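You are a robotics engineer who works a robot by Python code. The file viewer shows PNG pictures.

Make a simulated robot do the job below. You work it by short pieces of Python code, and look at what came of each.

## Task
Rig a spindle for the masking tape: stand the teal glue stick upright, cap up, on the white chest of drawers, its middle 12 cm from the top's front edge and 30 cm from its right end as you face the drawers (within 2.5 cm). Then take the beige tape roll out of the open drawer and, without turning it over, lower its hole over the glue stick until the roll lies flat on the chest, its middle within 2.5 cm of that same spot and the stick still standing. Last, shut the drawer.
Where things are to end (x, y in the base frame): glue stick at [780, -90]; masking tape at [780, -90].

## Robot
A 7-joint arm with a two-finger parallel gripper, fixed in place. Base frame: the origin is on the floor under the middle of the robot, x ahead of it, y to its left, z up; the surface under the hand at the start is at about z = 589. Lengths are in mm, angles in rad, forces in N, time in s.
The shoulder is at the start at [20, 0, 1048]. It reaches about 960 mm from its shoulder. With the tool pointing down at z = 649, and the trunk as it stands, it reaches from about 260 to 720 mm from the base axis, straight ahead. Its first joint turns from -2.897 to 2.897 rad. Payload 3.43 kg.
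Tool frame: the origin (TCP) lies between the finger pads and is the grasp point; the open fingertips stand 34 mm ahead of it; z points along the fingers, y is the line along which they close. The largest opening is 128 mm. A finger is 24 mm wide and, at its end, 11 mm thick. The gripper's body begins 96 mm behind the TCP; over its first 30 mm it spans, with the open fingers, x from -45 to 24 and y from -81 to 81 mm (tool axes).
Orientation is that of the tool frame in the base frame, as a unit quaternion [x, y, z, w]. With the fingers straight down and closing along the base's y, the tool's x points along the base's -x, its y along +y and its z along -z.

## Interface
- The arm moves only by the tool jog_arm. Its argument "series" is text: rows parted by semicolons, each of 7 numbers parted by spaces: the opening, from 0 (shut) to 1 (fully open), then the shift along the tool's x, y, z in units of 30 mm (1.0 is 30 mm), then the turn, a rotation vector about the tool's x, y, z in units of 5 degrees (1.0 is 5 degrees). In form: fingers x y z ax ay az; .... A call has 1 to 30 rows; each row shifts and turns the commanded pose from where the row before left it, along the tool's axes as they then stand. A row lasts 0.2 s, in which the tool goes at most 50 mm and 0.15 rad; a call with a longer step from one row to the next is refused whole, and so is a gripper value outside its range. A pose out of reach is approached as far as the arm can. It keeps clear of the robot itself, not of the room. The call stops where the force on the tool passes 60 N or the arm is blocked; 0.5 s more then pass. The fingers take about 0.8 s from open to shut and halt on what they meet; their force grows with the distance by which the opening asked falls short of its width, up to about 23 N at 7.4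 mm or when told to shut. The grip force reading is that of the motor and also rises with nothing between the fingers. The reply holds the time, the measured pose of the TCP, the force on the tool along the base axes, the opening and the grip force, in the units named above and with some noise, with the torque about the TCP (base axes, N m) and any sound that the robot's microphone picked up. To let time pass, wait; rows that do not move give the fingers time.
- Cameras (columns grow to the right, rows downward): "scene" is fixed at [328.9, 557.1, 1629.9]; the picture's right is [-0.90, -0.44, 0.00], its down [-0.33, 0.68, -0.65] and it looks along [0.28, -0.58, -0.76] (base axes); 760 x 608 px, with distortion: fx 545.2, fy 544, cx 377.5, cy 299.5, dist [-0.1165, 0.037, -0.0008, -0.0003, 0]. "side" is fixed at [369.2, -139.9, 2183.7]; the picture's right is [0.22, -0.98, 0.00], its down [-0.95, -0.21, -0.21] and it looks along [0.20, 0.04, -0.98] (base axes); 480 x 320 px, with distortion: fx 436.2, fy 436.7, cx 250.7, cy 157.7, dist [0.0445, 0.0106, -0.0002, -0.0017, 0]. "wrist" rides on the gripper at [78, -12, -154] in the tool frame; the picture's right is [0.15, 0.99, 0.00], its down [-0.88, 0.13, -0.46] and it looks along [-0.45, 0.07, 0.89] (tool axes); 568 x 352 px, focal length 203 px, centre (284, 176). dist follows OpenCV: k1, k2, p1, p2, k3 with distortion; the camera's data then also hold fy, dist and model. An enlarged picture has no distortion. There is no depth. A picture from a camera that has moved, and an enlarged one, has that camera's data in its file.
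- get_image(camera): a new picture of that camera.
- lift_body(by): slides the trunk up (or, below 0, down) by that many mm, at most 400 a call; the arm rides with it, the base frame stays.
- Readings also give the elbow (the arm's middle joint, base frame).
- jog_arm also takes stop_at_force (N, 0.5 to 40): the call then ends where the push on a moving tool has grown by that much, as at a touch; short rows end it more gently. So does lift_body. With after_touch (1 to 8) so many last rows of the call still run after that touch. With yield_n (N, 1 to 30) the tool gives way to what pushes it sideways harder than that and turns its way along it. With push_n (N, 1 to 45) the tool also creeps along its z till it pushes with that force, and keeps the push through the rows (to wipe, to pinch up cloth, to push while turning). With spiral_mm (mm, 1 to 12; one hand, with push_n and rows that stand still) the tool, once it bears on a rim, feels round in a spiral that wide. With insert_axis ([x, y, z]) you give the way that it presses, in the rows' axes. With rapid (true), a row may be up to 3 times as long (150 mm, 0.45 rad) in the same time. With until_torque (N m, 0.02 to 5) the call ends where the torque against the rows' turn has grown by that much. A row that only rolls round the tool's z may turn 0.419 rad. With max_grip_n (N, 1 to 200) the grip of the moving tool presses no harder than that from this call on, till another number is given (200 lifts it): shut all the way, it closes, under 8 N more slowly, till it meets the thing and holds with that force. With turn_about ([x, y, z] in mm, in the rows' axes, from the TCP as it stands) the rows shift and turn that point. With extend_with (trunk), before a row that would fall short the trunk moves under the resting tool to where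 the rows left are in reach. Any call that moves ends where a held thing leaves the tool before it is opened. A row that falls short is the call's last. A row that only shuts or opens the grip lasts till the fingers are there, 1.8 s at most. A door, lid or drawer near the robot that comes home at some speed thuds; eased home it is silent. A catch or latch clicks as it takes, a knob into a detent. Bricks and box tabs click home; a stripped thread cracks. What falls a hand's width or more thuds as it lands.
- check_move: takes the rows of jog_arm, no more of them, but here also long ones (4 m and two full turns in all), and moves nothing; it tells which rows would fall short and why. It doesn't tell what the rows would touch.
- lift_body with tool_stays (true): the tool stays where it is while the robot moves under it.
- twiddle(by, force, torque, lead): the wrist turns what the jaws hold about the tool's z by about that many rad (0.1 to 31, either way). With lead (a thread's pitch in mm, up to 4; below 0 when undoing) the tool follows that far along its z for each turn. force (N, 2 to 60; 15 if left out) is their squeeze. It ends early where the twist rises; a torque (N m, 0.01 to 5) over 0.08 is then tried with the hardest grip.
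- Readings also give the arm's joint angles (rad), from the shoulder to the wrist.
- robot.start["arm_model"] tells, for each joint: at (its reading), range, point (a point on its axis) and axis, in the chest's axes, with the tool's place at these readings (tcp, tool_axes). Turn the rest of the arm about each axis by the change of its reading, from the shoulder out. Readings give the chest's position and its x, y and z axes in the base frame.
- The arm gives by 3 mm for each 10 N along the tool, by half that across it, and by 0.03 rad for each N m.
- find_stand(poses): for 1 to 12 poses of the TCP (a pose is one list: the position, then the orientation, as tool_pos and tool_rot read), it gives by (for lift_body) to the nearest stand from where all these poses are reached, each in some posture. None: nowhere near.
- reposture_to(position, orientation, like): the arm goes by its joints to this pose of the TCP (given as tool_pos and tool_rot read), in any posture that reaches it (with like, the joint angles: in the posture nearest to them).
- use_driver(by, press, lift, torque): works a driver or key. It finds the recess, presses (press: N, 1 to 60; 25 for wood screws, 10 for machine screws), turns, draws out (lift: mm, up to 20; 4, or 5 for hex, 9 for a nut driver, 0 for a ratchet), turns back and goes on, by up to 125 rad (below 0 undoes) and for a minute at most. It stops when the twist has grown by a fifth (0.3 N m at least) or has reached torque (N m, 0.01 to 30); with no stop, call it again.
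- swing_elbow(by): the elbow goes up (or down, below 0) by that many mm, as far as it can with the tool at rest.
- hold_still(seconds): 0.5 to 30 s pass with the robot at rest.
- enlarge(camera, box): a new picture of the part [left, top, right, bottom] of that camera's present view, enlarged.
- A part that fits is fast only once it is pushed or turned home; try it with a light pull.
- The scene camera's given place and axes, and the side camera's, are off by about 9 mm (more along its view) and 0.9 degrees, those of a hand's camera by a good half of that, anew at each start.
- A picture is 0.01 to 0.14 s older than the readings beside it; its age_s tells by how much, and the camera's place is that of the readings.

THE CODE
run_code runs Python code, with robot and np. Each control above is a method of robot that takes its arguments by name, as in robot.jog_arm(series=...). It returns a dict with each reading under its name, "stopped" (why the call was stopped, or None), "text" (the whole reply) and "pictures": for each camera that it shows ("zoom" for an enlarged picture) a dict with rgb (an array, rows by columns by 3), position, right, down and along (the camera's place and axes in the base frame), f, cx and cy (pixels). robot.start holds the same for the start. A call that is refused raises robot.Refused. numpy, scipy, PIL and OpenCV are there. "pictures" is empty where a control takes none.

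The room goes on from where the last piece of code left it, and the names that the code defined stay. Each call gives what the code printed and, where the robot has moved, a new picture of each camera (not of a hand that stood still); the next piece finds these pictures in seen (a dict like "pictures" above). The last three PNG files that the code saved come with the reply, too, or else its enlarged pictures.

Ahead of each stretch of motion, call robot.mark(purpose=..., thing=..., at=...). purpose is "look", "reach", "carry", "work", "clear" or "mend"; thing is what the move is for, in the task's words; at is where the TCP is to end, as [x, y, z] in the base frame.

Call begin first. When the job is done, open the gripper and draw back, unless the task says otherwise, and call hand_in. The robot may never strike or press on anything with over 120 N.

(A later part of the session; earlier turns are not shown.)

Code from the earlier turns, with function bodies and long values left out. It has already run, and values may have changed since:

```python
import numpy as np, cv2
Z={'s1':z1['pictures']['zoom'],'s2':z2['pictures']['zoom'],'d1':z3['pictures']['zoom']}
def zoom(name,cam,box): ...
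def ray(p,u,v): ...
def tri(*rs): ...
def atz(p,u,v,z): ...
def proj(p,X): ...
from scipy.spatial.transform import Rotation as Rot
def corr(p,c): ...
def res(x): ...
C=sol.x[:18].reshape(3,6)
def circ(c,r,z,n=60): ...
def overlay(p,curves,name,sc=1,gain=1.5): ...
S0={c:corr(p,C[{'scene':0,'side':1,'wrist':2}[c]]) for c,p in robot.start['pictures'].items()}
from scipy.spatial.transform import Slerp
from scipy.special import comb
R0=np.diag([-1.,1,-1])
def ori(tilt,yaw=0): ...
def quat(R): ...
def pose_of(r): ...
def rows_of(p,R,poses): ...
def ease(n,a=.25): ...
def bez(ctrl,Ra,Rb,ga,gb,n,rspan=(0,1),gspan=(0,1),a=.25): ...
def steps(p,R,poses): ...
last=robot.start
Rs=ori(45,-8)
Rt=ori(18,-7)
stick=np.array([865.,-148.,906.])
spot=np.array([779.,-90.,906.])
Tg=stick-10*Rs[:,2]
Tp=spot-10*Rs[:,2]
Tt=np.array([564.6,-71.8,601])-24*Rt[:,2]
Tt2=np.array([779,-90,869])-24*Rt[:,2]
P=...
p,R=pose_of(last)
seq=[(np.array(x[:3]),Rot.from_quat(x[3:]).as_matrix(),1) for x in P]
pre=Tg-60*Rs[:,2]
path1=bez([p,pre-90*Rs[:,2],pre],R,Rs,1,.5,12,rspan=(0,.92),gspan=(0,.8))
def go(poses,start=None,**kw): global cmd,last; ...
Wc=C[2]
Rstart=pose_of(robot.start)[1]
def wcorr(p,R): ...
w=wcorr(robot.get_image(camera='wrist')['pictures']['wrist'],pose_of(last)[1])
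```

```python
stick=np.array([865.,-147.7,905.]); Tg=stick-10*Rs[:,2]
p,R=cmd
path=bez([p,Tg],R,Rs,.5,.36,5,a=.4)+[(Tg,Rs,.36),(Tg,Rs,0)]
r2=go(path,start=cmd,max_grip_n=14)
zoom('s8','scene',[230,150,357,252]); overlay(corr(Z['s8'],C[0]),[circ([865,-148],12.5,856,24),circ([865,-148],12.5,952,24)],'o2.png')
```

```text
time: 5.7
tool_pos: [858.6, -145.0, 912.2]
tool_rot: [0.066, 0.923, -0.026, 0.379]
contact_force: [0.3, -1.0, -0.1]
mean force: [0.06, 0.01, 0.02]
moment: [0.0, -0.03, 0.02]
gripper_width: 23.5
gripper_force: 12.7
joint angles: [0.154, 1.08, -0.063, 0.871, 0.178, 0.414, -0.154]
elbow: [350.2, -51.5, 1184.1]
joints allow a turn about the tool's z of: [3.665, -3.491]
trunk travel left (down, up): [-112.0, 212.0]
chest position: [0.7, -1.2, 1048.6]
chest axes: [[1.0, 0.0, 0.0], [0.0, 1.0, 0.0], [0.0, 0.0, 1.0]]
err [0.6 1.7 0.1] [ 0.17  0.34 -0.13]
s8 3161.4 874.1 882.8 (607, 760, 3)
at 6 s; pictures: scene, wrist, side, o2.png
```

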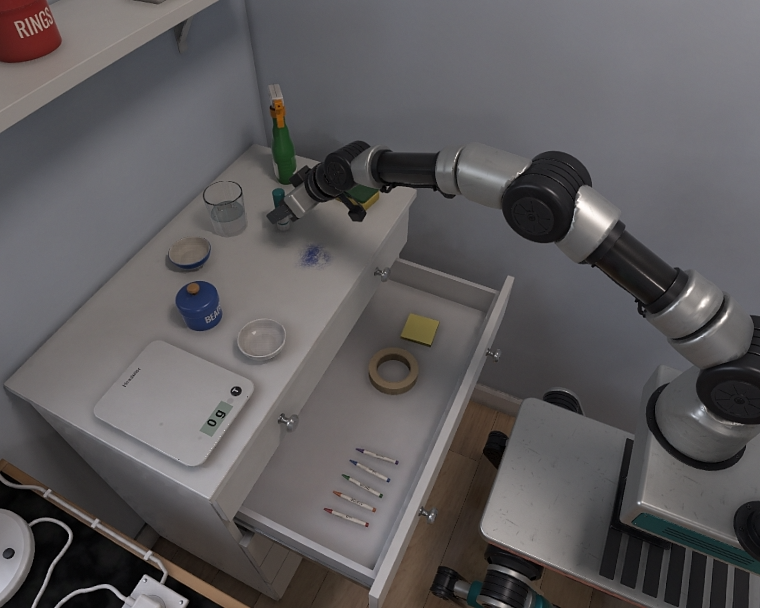

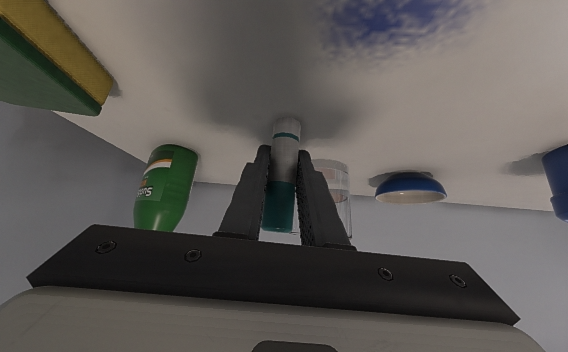

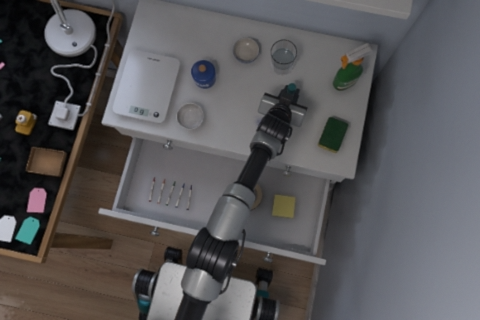

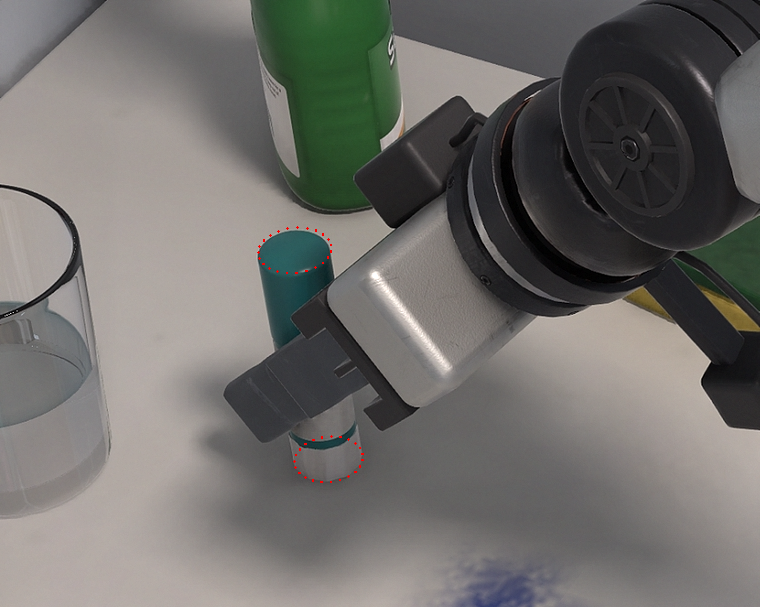

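```python
Tp=Tg+np.array([779.5-865.3,-90+147.2,0])
robot.mark(purpose='carry',thing='glue stick',at=[float(v) for v in Tp])
path=bez([Tg,Tg+[0,0,40],Tp+[0,0,45],Tp+[0,0,5]],Rs,Rs,0,0,9,a=.35)
r3=go(path,start=cmd)
path=[(Tp+[0,0,h],Rs,0) for h in (3,1.5,0.5,-0.5,-1.5)]
r4=go(path,start=cmd,stop_at_force=2)
zoom('s9','scene',[245,185,372,287]); overlay(corr(Z['s9'],C[0]),[circ([780,-90],12.5,856,24),circ([780,-90],12.5,952,24)],'o2.png')
zoom('w5','wrist',[200,100,380,240]); overlay(wcorr(Z['w5'],pose_of(last)[1]),[circ([780,-90],12.5,856,24),circ([780,-90],12.5,952,24)],'o1.png',2)
```

```text
time: 8.1
tool_pos: [771.7, -88.8, 916.5]
tool_rot: [0.066, 0.923, -0.026, 0.379]
contact_force: [-0.4, -0.3, 0.1]
moment: [0.04, 0.0, 0.0]
gripper_width: 23.5
gripper_force: 12.2
joint angles: [0.056, 0.785, -0.082, 1.436, 0.175, 0.141, -0.112]
elbow: [297.9, -19.0, 1278.5]
joints allow a turn about the tool's z of: [4.014, -4.014]
trunk travel left (down, up): [-112.0, 212.0]
chest position: [0.7, -1.2, 1048.6]
chest axes: [[1.0, 0.0, -0.0001], [0.0, 1.0, 0.0], [0.0001, 0.0, 1.0]]
err [-0.5  0.7 -0.6] [ 0.17  0.34 -0.13]
time: 9.4
tool_pos: [771.5, -89.5, 912.6]
tool_rot: [0.066, 0.922, -0.027, 0.38]
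contact_force: [0.3, -0.3, 1.5]
moment: [0.0, 0.04, 0.04]
gripper_width: 23.5
gripper_force: 12.7
joint angles: [0.061, 0.794, -0.079, 1.436, 0.175, 0.133, -0.115]
elbow: [300.2, -17.8, 1274.9]
joints allow a turn about the tool's z of: [4.014, -4.014]
trunk travel left (down, up): [-112.0, 212.0]
chest position: [0.7, -1.2, 1048.6]
chest axes: [[1.0, 0.0, 0.0001], [0.0, 1.0, 0.0], [-0.0001, 0.0, 1.0]]
err [-0.7  0.   2. ] [ 0.05  0.2  -0.18]
s9 3194.1 788.6 679.7 (607, 760, 3)
w5 509.4 268.9 191.1 (352, 568, 3)
at 9 s; pictures: scene, wrist, side, o2.png, o1.png
```

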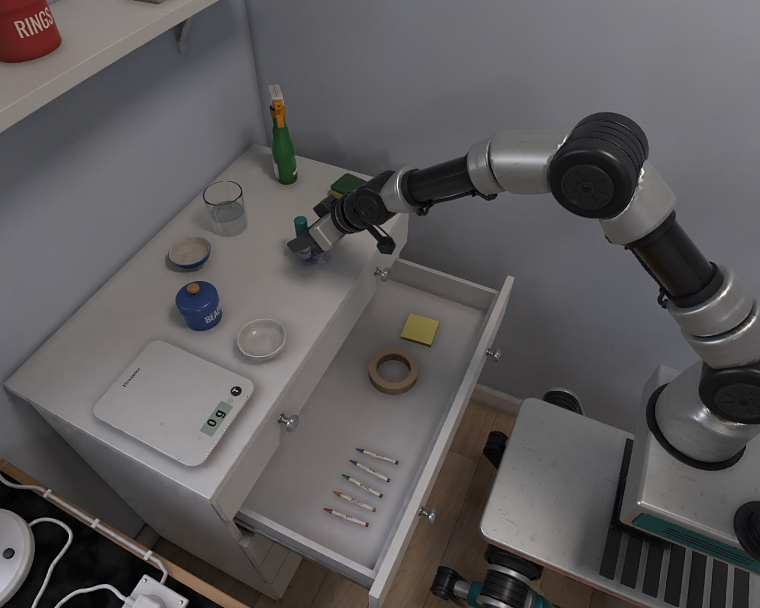

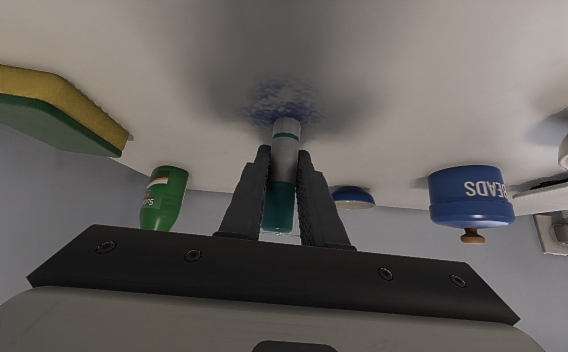

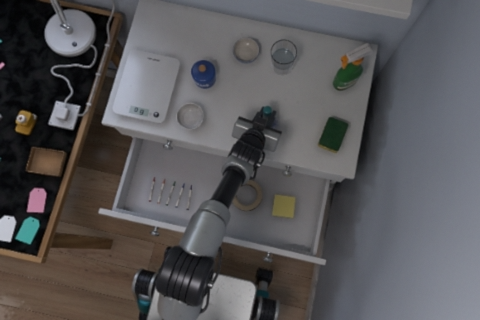

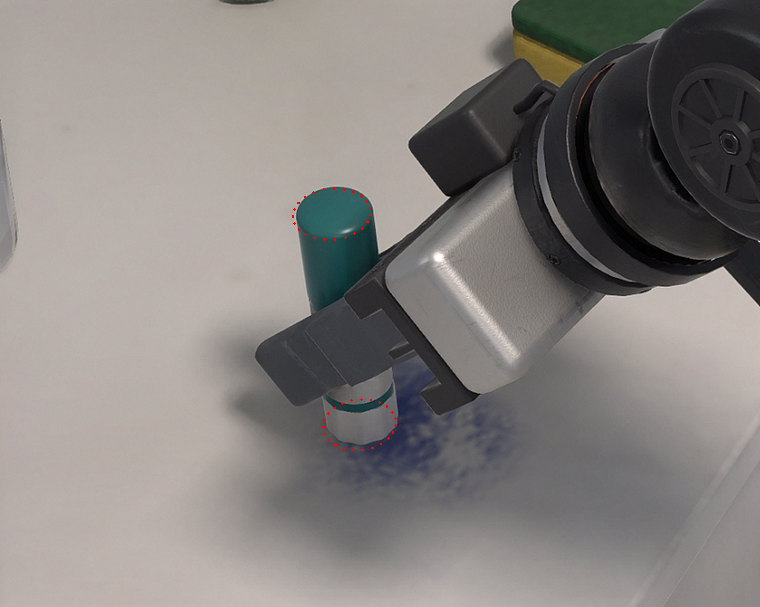

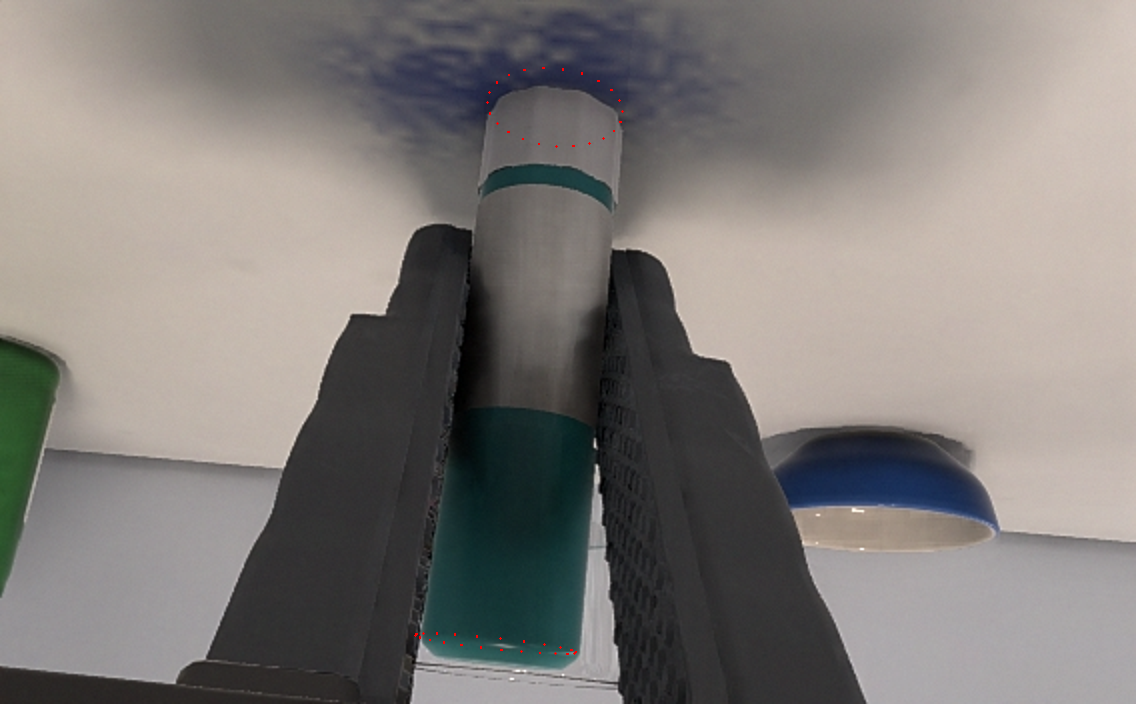

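```python
print(r4['stopped'])
Rt=ori(21,-7)
tape=np.array([564.6,-71.5,605.]); Tt=tape-26*Rt[:,2]
p,R=pose_of(last)
back=p-55*Rs[:,2]
pathA=[(p,R,.3),(p,R,.45)]+bez([p,back],R,Rs,.45,.6,4,a=.4)
preT=Tt+[0,0,45]
pathB=bez([back,back-50*Rs[:,2],[Tt[0]-10,Tt[1],960],[Tt[0],Tt[1],830],preT],Rs,Rt,.6,1,14,rspan=(0,.6),gspan=(0,.5),a=.2)
for q,Q,g in pathB: print(q.round(),(q+34*Q[:,2]).round(),(q+Q@[78,-12,-154]).round())
print(steps(back,Rs,pathB))
ck=robot.check_move(series=rows_of(p,R,pathA+pathB))['text']; print(ck)
if 'every row is in reach' in ck:
    robot.mark(purpose='clear',thing='glue stick',at=[float(v) for v in back])
    r5=go(pathA)
    if r5['stopped'] is None:
        robot.mark(purpose='reach',thing='masking tape',at=[float(v) for v in Tt])
        r6=go(pathB)
        zoom('w6','wrist',[190,70,400,200]); overlay(wcorr(Z['w6'],pose_of(last)[1]),[circ(tape,55.7,612.5),circ(tape,38.1,612.5),circ(tape,38.1,588.5)],'o1.png',2)
        zoom('s10','scene',[270,200,520,400]); overlay(corr(Z['s10'],C[0]),[circ([780,-90],12.5,858,24),circ([780,-90],12.5,954,24)],'o2.png')
```

```text
None
[726. -83. 957.] [749. -86. 933.] [ 562.  -72. 1013.]
[702. -81. 964.] [724. -84. 938.] [ 541.  -71. 1027.]
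[669. -78. 961.] [690. -81. 935.] [ 512.  -69. 1034.]
[638. -76. 949.] [657. -79. 922.] [ 485.  -68. 1031.]
[611. -74. 930.] [629. -77. 901.] [ 463.  -67. 1020.]
[590. -73. 904.] [606. -75. 874.] [ 448.  -67. 1002.]
[575. -72. 874.] [589. -74. 843.] [439. -67. 980.]
[565. -71. 842.] [578. -73. 810.] [435. -67. 956.]
[560. -71. 809.] [572. -72. 777.] [431. -67. 924.]
[557. -71. 775.] [569. -72. 743.] [428. -67. 891.]
[555. -70. 742.] [568. -72. 710.] [427. -67. 857.]
[555. -70. 709.] [567. -72. 677.] [427. -67. 824.]
[555. -70. 684.] [567. -72. 652.] [427. -67. 799.]
[555. -70. 674.] [567. -72. 643.] [427. -67. 790.]
(np.float64(33.5), 0.058)
every row is in reach
time: 11.6
tool_pos: [734.3, -82.8, 950.2]
tool_rot: [0.065, 0.921, -0.027, 0.383]
contact_force: [0.4, -0.2, 0.9]
moment: [-0.02, 0.01, 0.01]
gripper_width: 76.7
gripper_force: 0.0
joint angles: [0.051, 0.641, -0.084, 1.6, 0.169, 0.117, -0.115]
elbow: [262.8, -18.2, 1316.0]
joints allow a turn about the tool's z of: [4.014, -4.189]
trunk travel left (down, up): [-112.0, 212.0]
chest position: [0.7, -1.2, 1048.6]
chest axes: [[1.0, 0.0, 0.0], [0.0, 1.0, 0.0], [0.0, 0.0, 1.0]]
err [ 1.3  1.3 -1.3] [-0.02 -0.16 -0.07]
time: 14.9
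tool_pos: [554.5, -71.8, 674.7]
tool_rot: [0.058, 0.982, -0.011, 0.182]
contact_force: [0.3, 0.3, -1.6]
moment: [0.03, 0.01, -0.01]
gripper_width: 127.7
gripper_force: 0.0
joint angles: [0.161, 0.937, 0.026, 1.904, 0.15, -0.066, -0.182]
elbow: [328.3, -49.5, 1232.5]
joints allow a turn about the tool's z of: [5.236, -5.236]
trunk travel left (down, up): [-112.0, 212.0]
chest position: [0.7, -1.2, 1048.6]
chest axes: [[1.0, 0.0, 0.0], [0.0, 1.0, 0.0], [0.0, 0.0, 1.0]]
err [-0.9 -1.4  0.4] [-0.03  0.    0.23]
w6 548.0 254.2 286.9 (352, 568, 3)
s10 1630.0 326.2 301.5 (607, 760, 3)
at 15 s; pictures: scene, wrist, side, o1.png, o2.png
```

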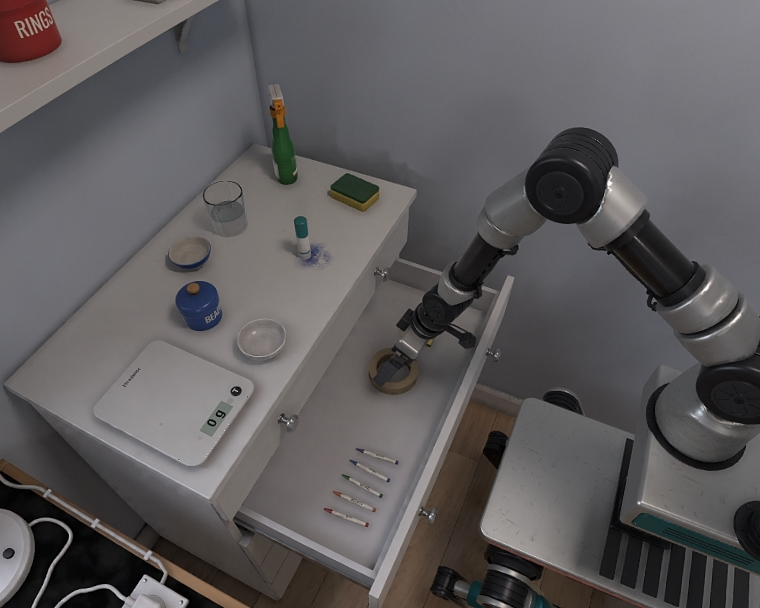

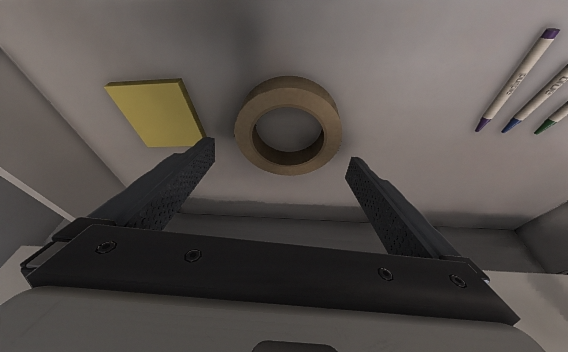

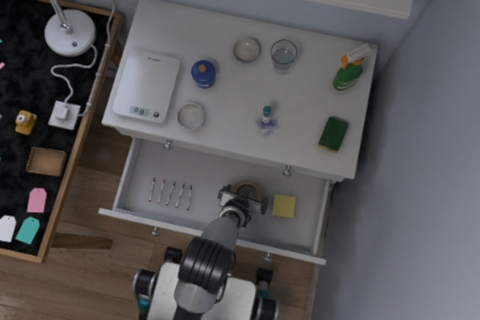

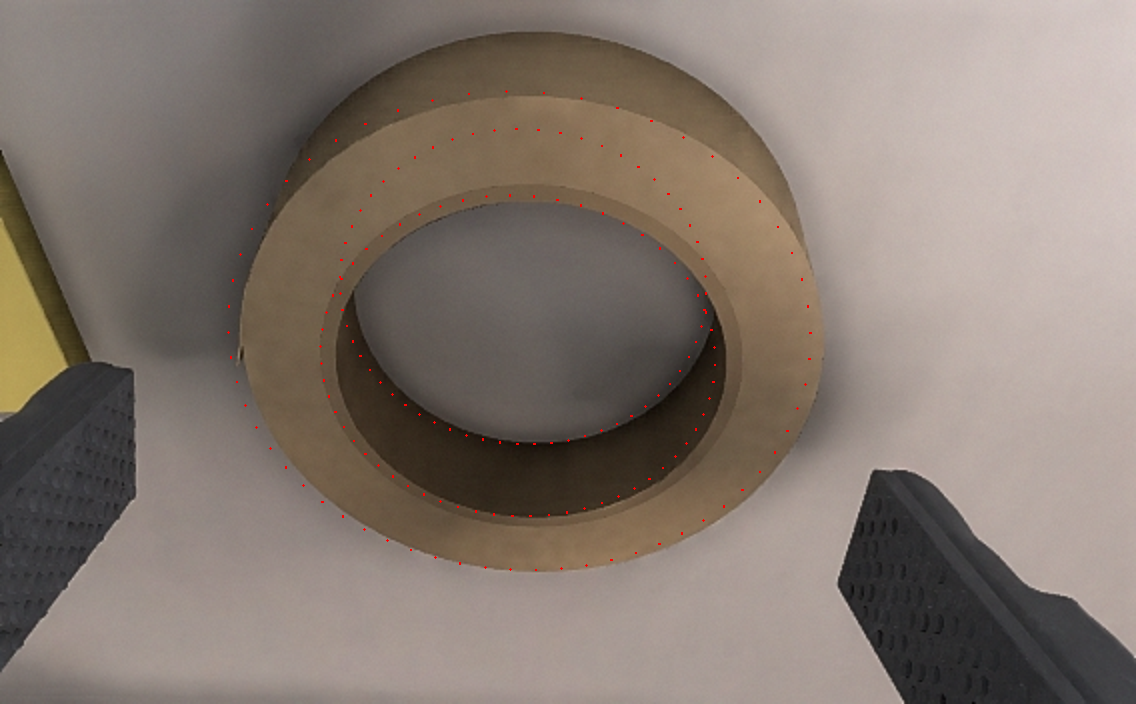

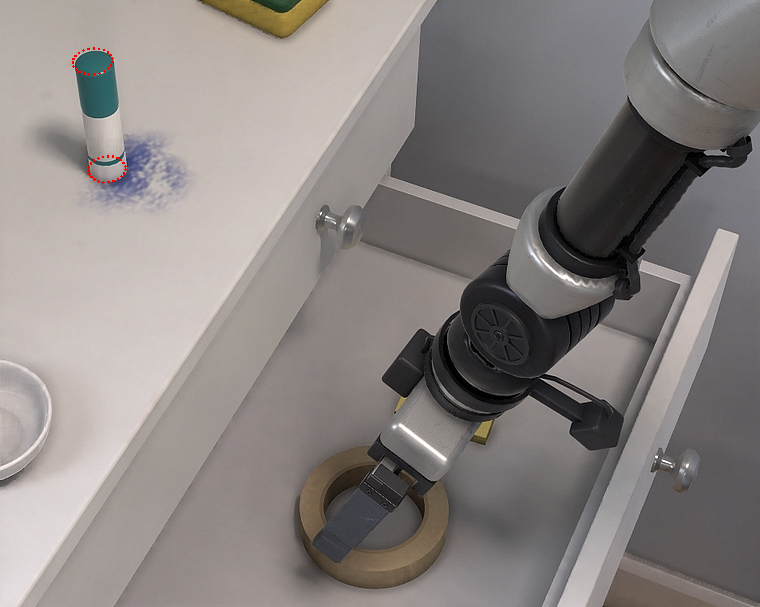

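```python
tape=np.array([565.3,-69.3,605.]); Tt=tape-26*Rt[:,2]
p,R=pose_of(last)
path=bez([p,Tt+[0,0,22],Tt],R,Rt,1,1,5,a=.4)+[(Tt,Rt,1),(Tt,Rt,0)]
r7=go(path,max_grip_n=20)
zoom('w7','wrist',[170,80,400,222]); overlay(wcorr(Z['w7'],pose_of(last)[1]),[circ(tape,55.7,612.5),circ(tape,38.1,612.5),circ(tape,38.1,588.5)],'o1.png',2)
zoom('s11','scene',[350,290,500,410]); overlay(corr(Z['s11'],C[0]),[],'o2.png')
```

```text
time: 17.2
tool_pos: [556.2, -69.0, 628.5]
tool_rot: [0.058, 0.982, -0.012, 0.182]
contact_force: [-0.5, 0.1, 0.1]
mean force: [-0.22, 0.21, 0.08]
moment: [0.06, 0.01, 0.01]
gripper_width: 111.0
gripper_force: 17.8
joint angles: [0.157, 1.058, 0.031, 1.84, 0.147, -0.122, -0.178]
elbow: [345.0, -53.8, 1191.7]
joints allow a turn about the tool's z of: [5.236, -5.236]
trunk travel left (down, up): [-112.0, 212.0]
chest position: [0.7, -1.2, 1048.6]
chest axes: [[1.0, 0.0, 0.0], [0.0, 1.0, 0.0], [0.0, 0.0, 1.0]]
err [ 0.1 -0.8 -0.8] [-0.14  0.01  0.21]
w7 500.3 281.5 237.7 (352, 568, 3)
s11 2720.8 139.8 47.6 (607, 760, 3)
at 17 s; pictures: scene, wrist, side, o1.png, o2.png
```

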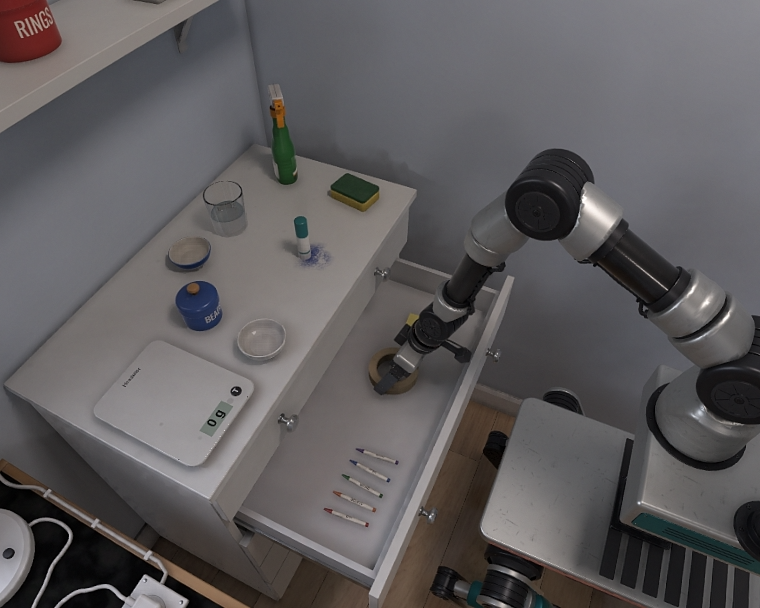

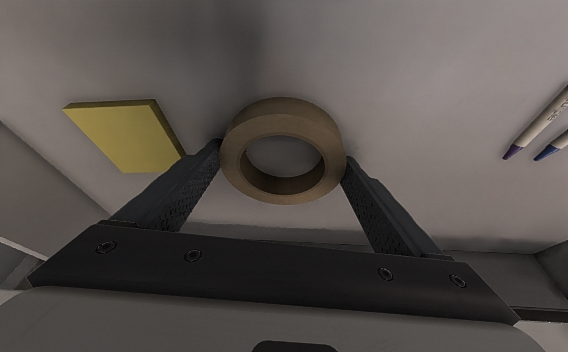

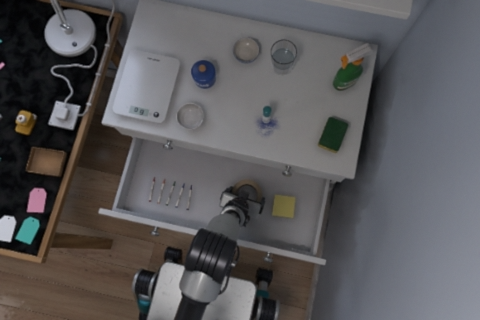

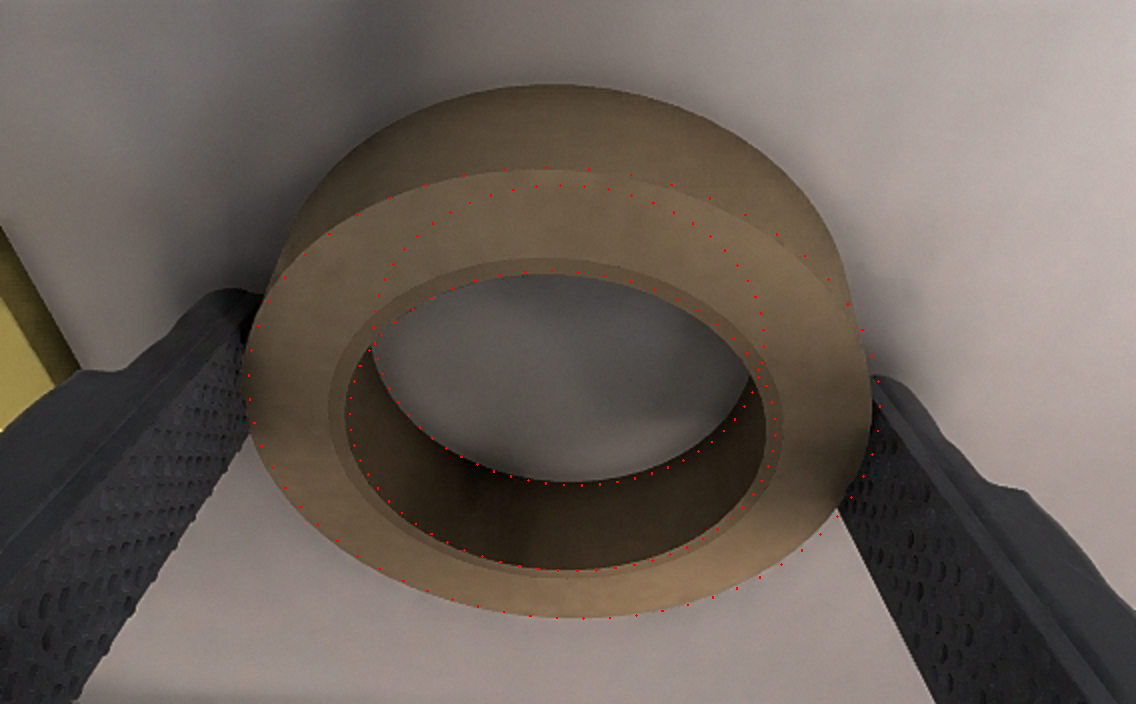

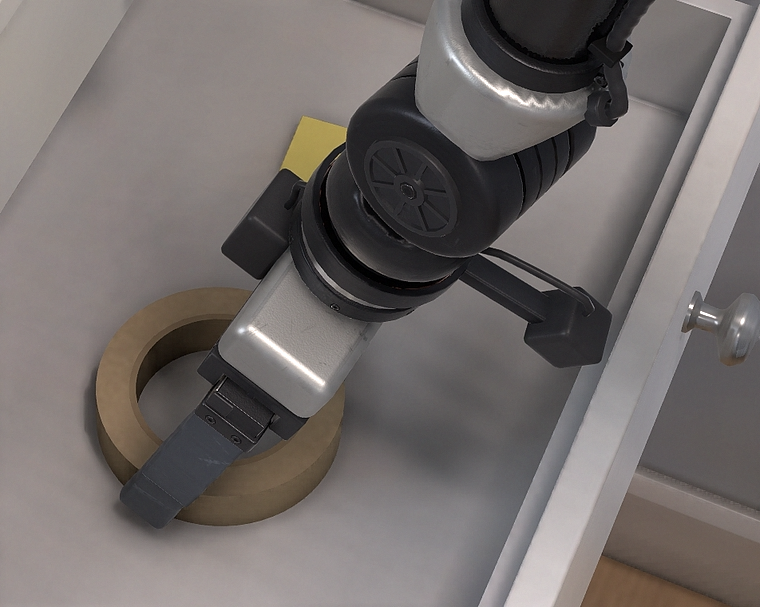

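```python
off=np.array([9.1,-1.2,-40.])
Tf=np.array([779.3,-90.2,858])-off
hov=Tf+[0,0,118]
p,R=cmd
path=bez([p,p+[0,0,260],[540,-66,1030],[600,-72,1050],[730,-85,1035],hov],Rt,Rt,0,0,18,a=.25)
mine=1e9;mins=1e9
for q,Q,g in path:
    b=q+off
    de=np.hypot(max(0,655-(b[0]+56)),max(0,b[2]-858)); ds=np.hypot(max(0,767-(b[0]+56)),max(0,b[2]-956))
    mine=min(mine,de);mins=min(mins,ds); print(q.round(),round(de),round(ds))
ck=robot.check_move(series=rows_of(p,R,path+[(Tf,Rt,0)]))['text']; print(ck,steps(p,R,path))
if 'every row is in reach' in ck and mine>22 and mins>15:
    robot.mark(purpose='carry',thing='masking tape',at=[float(v) for v in Tf])
    r8=go(path,start=cmd)
    b=pose_of(last)[0]+off
    cs=[circ(b,55.7,b[2]+24),circ(b,38.1,b[2]+24),circ(b,55.7,b[2]),circ([779.3,-90.2],12.5,858,24),circ([779.3,-90.2],12.5,954,24)]
    zoom('w8','wrist',[140,30,430,210]); overlay(wcorr(Z['w8'],pose_of(last)[1]),cs,'o1.png',2)
    zoom('s12','scene',[230,150,390,278]); overlay(corr(Z['s12'],C[0]),cs,'o2.png')
```

```text
[556. -68. 636.] 34 146
[556. -68. 655.] 34 146
[556. -68. 684.] 34 146
[556. -68. 720.] 34 146
[555. -68. 758.] 35 147
[555. -68. 797.] 35 147
[556. -68. 835.] 34 146
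[558. -68. 873.] 32 144
[562. -68. 911.] 31 140
[570. -69. 948.] 54 132
[584. -71. 983.] 85 118
[ 610.  -73. 1011.] 113 94
[ 644.  -76. 1027.] 129 66
[ 682.  -80. 1031.] 133 41
[ 717.  -84. 1029.] 131 33
[ 746.  -87. 1024.] 126 28
[ 764.  -88. 1019.] 121 23
[ 770.  -89. 1016.] 118 20
every row is in reach (np.float64(38.2), 0.0)
time: 21.4
tool_pos: [771.6, -90.3, 1012.6]
tool_rot: [0.057, 0.982, -0.011, 0.181]
contact_force: [-0.6, -0.5, -1.7]
moment: [-0.01, 0.03, 0.0]
gripper_width: 111.0
gripper_force: 18.6
joint angles: [0.07, 0.963, -0.148, 0.649, 0.138, 1.171, -0.045]
elbow: [335.6, -28.7, 1223.7]
joints allow a turn about the tool's z of: [3.142, -3.142]
trunk travel left (down, up): [-112.0, 212.0]
chest position: [0.8, -1.2, 1048.3]
chest axes: [[1.0, 0.0, -0.0002], [0.0, 1.0, 0.0], [0.0002, 0.0, 1.0]]
err [ 1.4 -1.3 -3.4] [-0.04  0.12  0.35]
w8 396.2 282.0 285.5 (352, 568, 3)
s12 2531.3 698.8 706.8 (607, 760, 3)
at 21 s; pictures: scene, wrist, side, o1.png, o2.png
```

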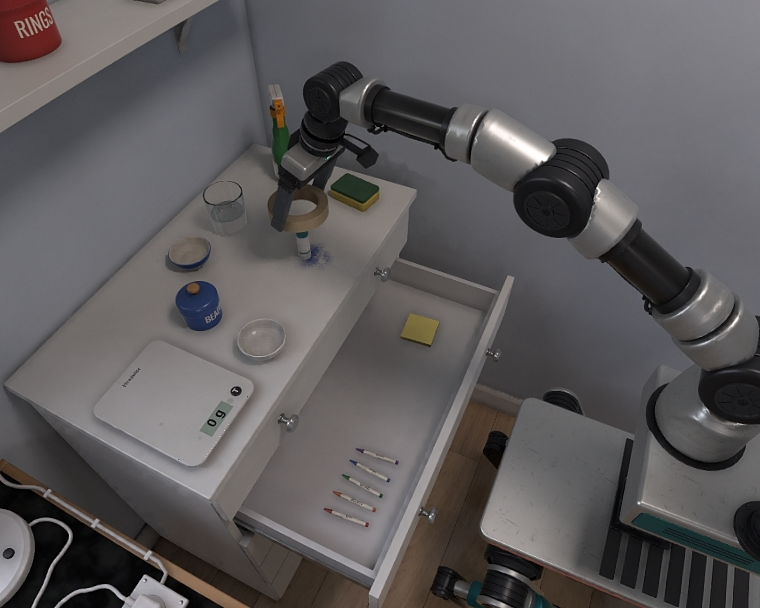

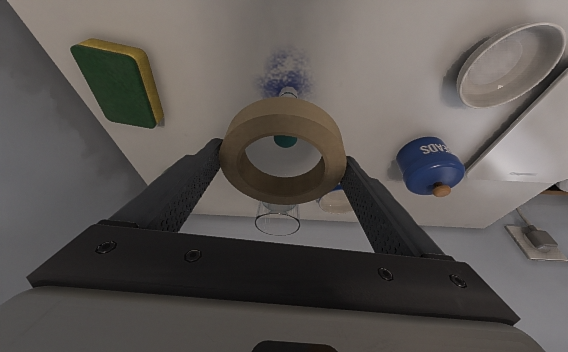

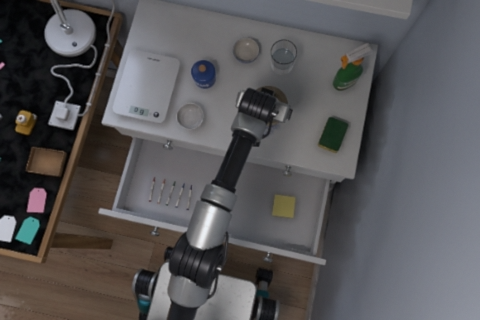

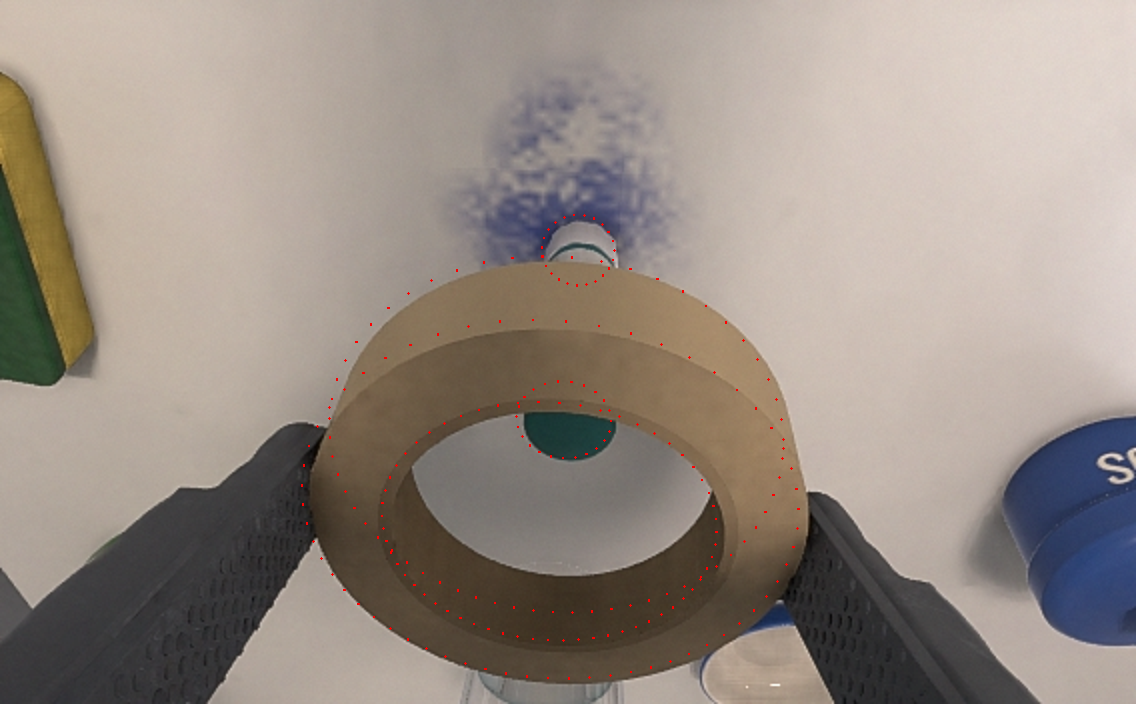

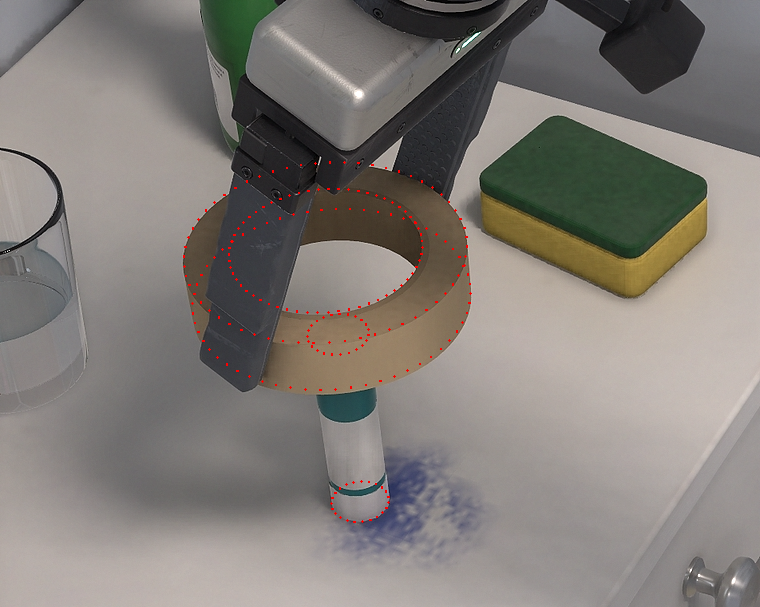

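```python
p,R=pose_of(last)
path=bez([p,Tf+[0,0,7]],R,Rt,0,0,8,a=.35)
r9=go(path)
if r9['stopped'] is None:
    path=[(Tf+[0,0,h],Rt,0) for h in (4,2,0.5,-1,-2.5,-4)]
    r10=go(path,start=cmd,stop_at_force=3); print(r10['stopped'])
b=pose_of(last)[0]+off
cs=[circ([780,-90],55.7,882),circ([780,-90],38.1,882),circ([780,-90],55.7,858),circ([779.3,-90.2],12.5,954,24)]
zoom('w9','wrist',[140,70,430,250]); overlay(wcorr(Z['w9'],pose_of(last)[1]),cs,'o1.png',2)
zoom('s13','scene',[240,190,380,302]); overlay(corr(Z['s13'],C[0]),cs,'o2.png')
```

```text
time: 23.5
tool_pos: [769.3, -87.5, 907.0]
tool_rot: [0.062, 0.981, -0.011, 0.183]
contact_force: [-0.4, -0.3, -0.5]
moment: [0.02, 0.01, -0.02]
gripper_width: 111.0
gripper_force: 18.2
joint angles: [0.054, 0.991, -0.138, 0.897, 0.141, 0.894, -0.051]
elbow: [340.6, -21.4, 1214.2]
joints allow a turn about the tool's z of: [3.316, -3.316]
trunk travel left (down, up): [-112.0, 212.0]
chest position: [0.7, -1.2, 1048.3]
chest axes: [[1.0, 0.0, -0.0001], [0.0, 1.0, 0.0], [0.0001, 0.0, 1.0]]
err [-0.9  1.5  2. ] [ 0.05 -0.14 -0.22]
time: 25.4
tool_pos: [769.2, -88.2, 899.1]
tool_rot: [0.062, 0.981, -0.012, 0.183]
contact_force: [-0.5, 0.3, -0.3]
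moment: [0.01, -0.07, 0.01]
gripper_width: 111.0
gripper_force: 18.1
joint angles: [0.056, 1.0, -0.138, 0.904, 0.141, 0.878, -0.052]
elbow: [339.0, -23.2, 1210.8]
joints allow a turn about the tool's z of: [3.316, -3.316]
trunk travel left (down, up): [-112.0, 212.0]
chest position: [0.7, -1.2, 1048.3]
chest axes: [[1.0, 0.0, 0.0], [0.0, 1.0, 0.0], [0.0, 0.0, 1.0]]
stopped in row 6: the force on the tool changed by as much as was asked; the commanded pose now lies on the row's line, as far along as the tool got
err [-1.   0.8  5.1] [-0.07 -0.13 -0.24]
stopped in row 6: the force on the tool changed by as much as was asked; the commanded pose now lies on the row's line, as far along as the tool got
w9 396.2 282.0 207.3 (352, 568, 3)
s13 2913.1 744.7 592.8 (607, 760, 3)
at 25 s; pictures: scene, wrist, side, o1.png, o2.png
```

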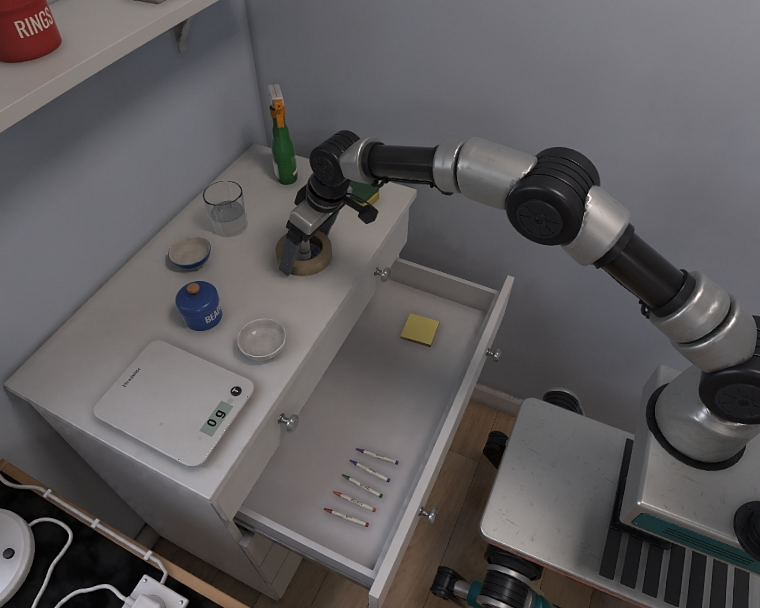

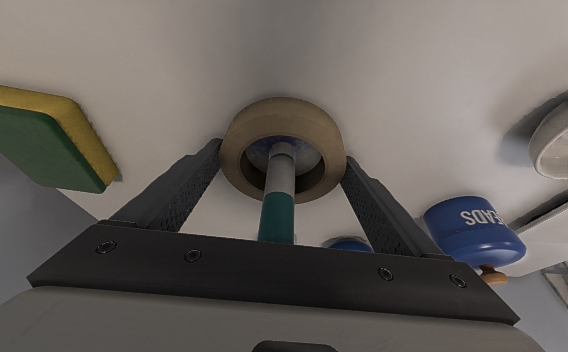

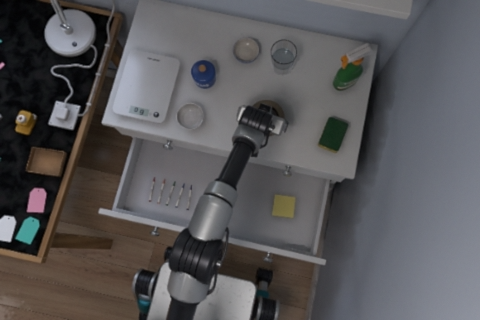

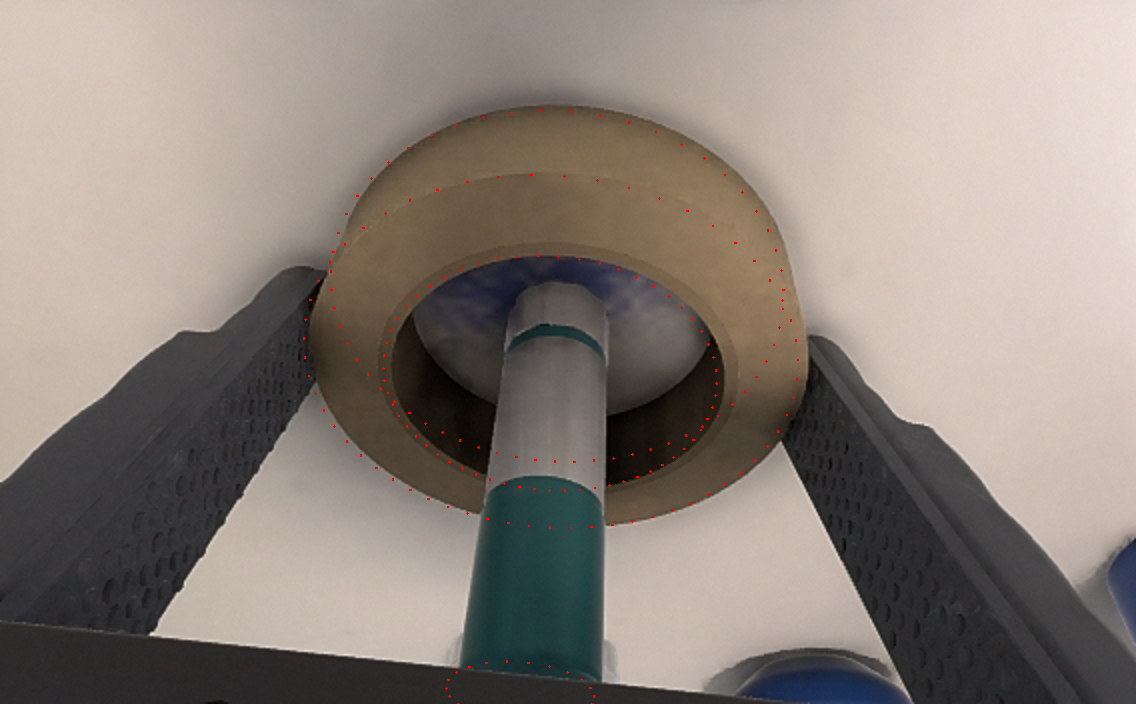

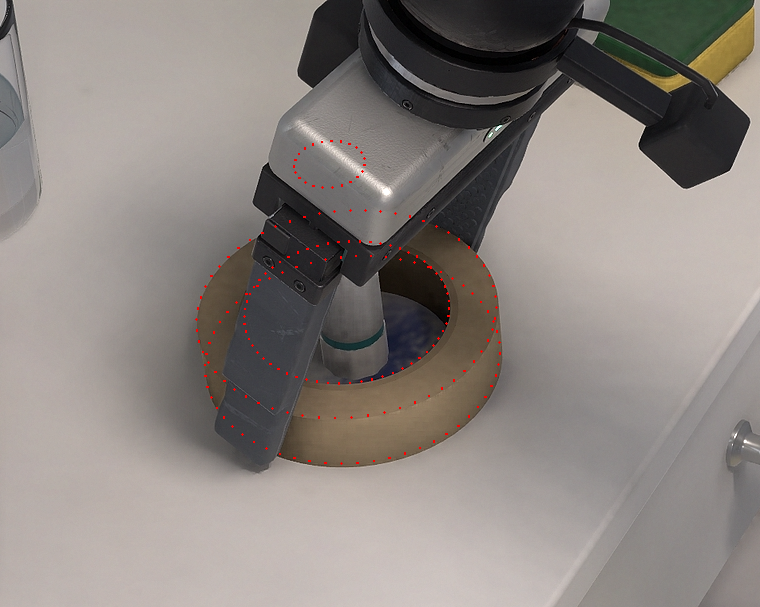

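```python
print('base plate corner',tri(ray(S0['scene'],527,400),ray(S0['side'],254,282)))
p,R=pose_of(last)
back=p-50*Rt[:,2]
pathA=[(p,R,1)]+bez([p,back],R,Rt,1,1,4,a=.4)
tipc=np.array([-12,0,34.])
Rd0=ori(14,0)
preD=np.array([370,6,660.])-Rd0@tipc
pathB=bez([back,back+[-35,4,35],[480,0,930],[preD[0]-10,6,860],preD],Rt,Rd0,1,1,16,rspan=(.1,.8),a=.25)
for q,Q,g in pathB: print(q.round(),(q+Q@tipc).round(),(q+Q@[78,-12,-154]).round())
def push_pose(x):
    t=14+(42-14)*np.clip((x-390)/(620-390),0,1); Q=ori(t,0)
    return (np.array([x,6,660.])-Q@tipc,Q,1)
ck=robot.check_move(series=rows_of(p,R,pathA+pathB+[push_pose(x) for x in (390,430,480,550,620,675)]))['text']; print(ck,steps(back,Rt,pathB))
if 'every row is in reach' in ck:
    robot.mark(purpose='clear',thing='masking tape',at=[float(v) for v in back])
    r11=go(pathA)
    if r11['stopped'] is None:
        robot.mark(purpose='reach',thing='drawer',at=[float(v) for v in preD])
        r12=go(pathB)
        zoom('s14','scene',[240,190,380,302]); overlay(corr(Z['s14'],C[0]),cs,'o1.png')
        zoom('s15','scene',[380,290,600,466]); overlay(corr(Z['s15'],C[0]),[[[387,y,696] for y in range(-300,300,10)]],'o2.png')
```

```text
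base plate corner (array([ 268.02571122, -165.82435208,  539.66597633]), [4.6, 4.6])
[745. -85. 950.] [768. -88. 923.] [ 616.  -81. 1066.]
[723. -79. 955.] [746. -82. 928.] [ 594.  -76. 1071.]
[689. -70. 955.] [712. -73. 928.] [ 561.  -67. 1072.]
[649. -59. 951.] [672. -61. 923.] [ 523.  -58. 1069.]
[610. -48. 943.] [632. -50. 915.] [ 485.  -49. 1062.]
[570. -38. 932.] [592. -40. 904.] [ 447.  -40. 1053.]
[532. -28. 919.] [553. -30. 890.] [ 410.  -32. 1042.]
[494. -20. 902.] [515. -21. 873.] [ 374.  -25. 1027.]
[457. -12. 883.] [479. -13. 853.] [ 339.  -19. 1009.]
[424.  -5. 858.] [444.  -6. 829.] [307. -14. 986.]
[394.  -0. 829.] [414.  -0. 799.] [279. -11. 958.]
[370.   3. 795.] [390.   3. 764.] [258.  -9. 925.]
[356.   5. 756.] [376.   5. 726.] [243.  -7. 887.]
[350.   6. 722.] [370.   6. 692.] [237.  -6. 852.]
[350.   6. 698.] [370.   6. 668.] [237.  -6. 829.]
[350.   6. 690.] [370.   6. 660.] [237.  -6. 821.]
every row is in reach (np.float64(42.1), 0.019)
time: 27.0
tool_pos: [750.7, -87.0, 944.9]
tool_rot: [0.061, 0.981, -0.012, 0.183]
contact_force: [-0.6, 0.5, -0.3]
moment: [0.02, 0.01, -0.04]
gripper_width: 128.0
gripper_force: 0.1
joint angles: [0.047, 0.883, -0.141, 0.997, 0.133, 0.901, -0.054]
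elbow: [320.0, -19.3, 1250.0]
joints allow a turn about the tool's z of: [3.316, -3.316]
trunk travel left (down, up): [-112.0, 212.0]
chest position: [0.7, -1.2, 1048.3]
chest axes: [[1.0, 0.0, 0.0], [0.0, 1.0, 0.0], [0.0, 0.0, 1.0]]
err [-0.7 -1.  -0.9] [-0.09 -0.13 -0.13]
time: 30.7
tool_pos: [351.2, 8.3, 693.9]
tool_rot: [0.001, 0.993, 0.004, 0.122]
contact_force: [-1.0, -0.7, -0.4]
moment: [0.04, -0.02, 0.02]
gripper_width: 128.0
gripper_force: 0.1
joint angles: [0.042, 0.745, 0.065, 2.501, 0.103, -0.349, -0.101]
elbow: [290.1, -10.3, 1289.0]
joints allow a turn about the tool's z of: [4.887, -5.061]
trunk travel left (down, up): [-112.0, 212.0]
chest position: [0.7, -1.2, 1048.3]
chest axes: [[1.0, 0.0, 0.0001], [0.0, 1.0, 0.0], [-0.0001, 0.0, 1.0]]
err [1.1 2.3 3.8] [ 0.47 -0.01 -0.06]
s14 2913.1 744.7 592.8 (607, 760, 3)
s15 1819.6 -7.1 32.1 (607, 760, 3)
at 31 s; pictures: scene, wrist, side, o1.png, o2.png
```

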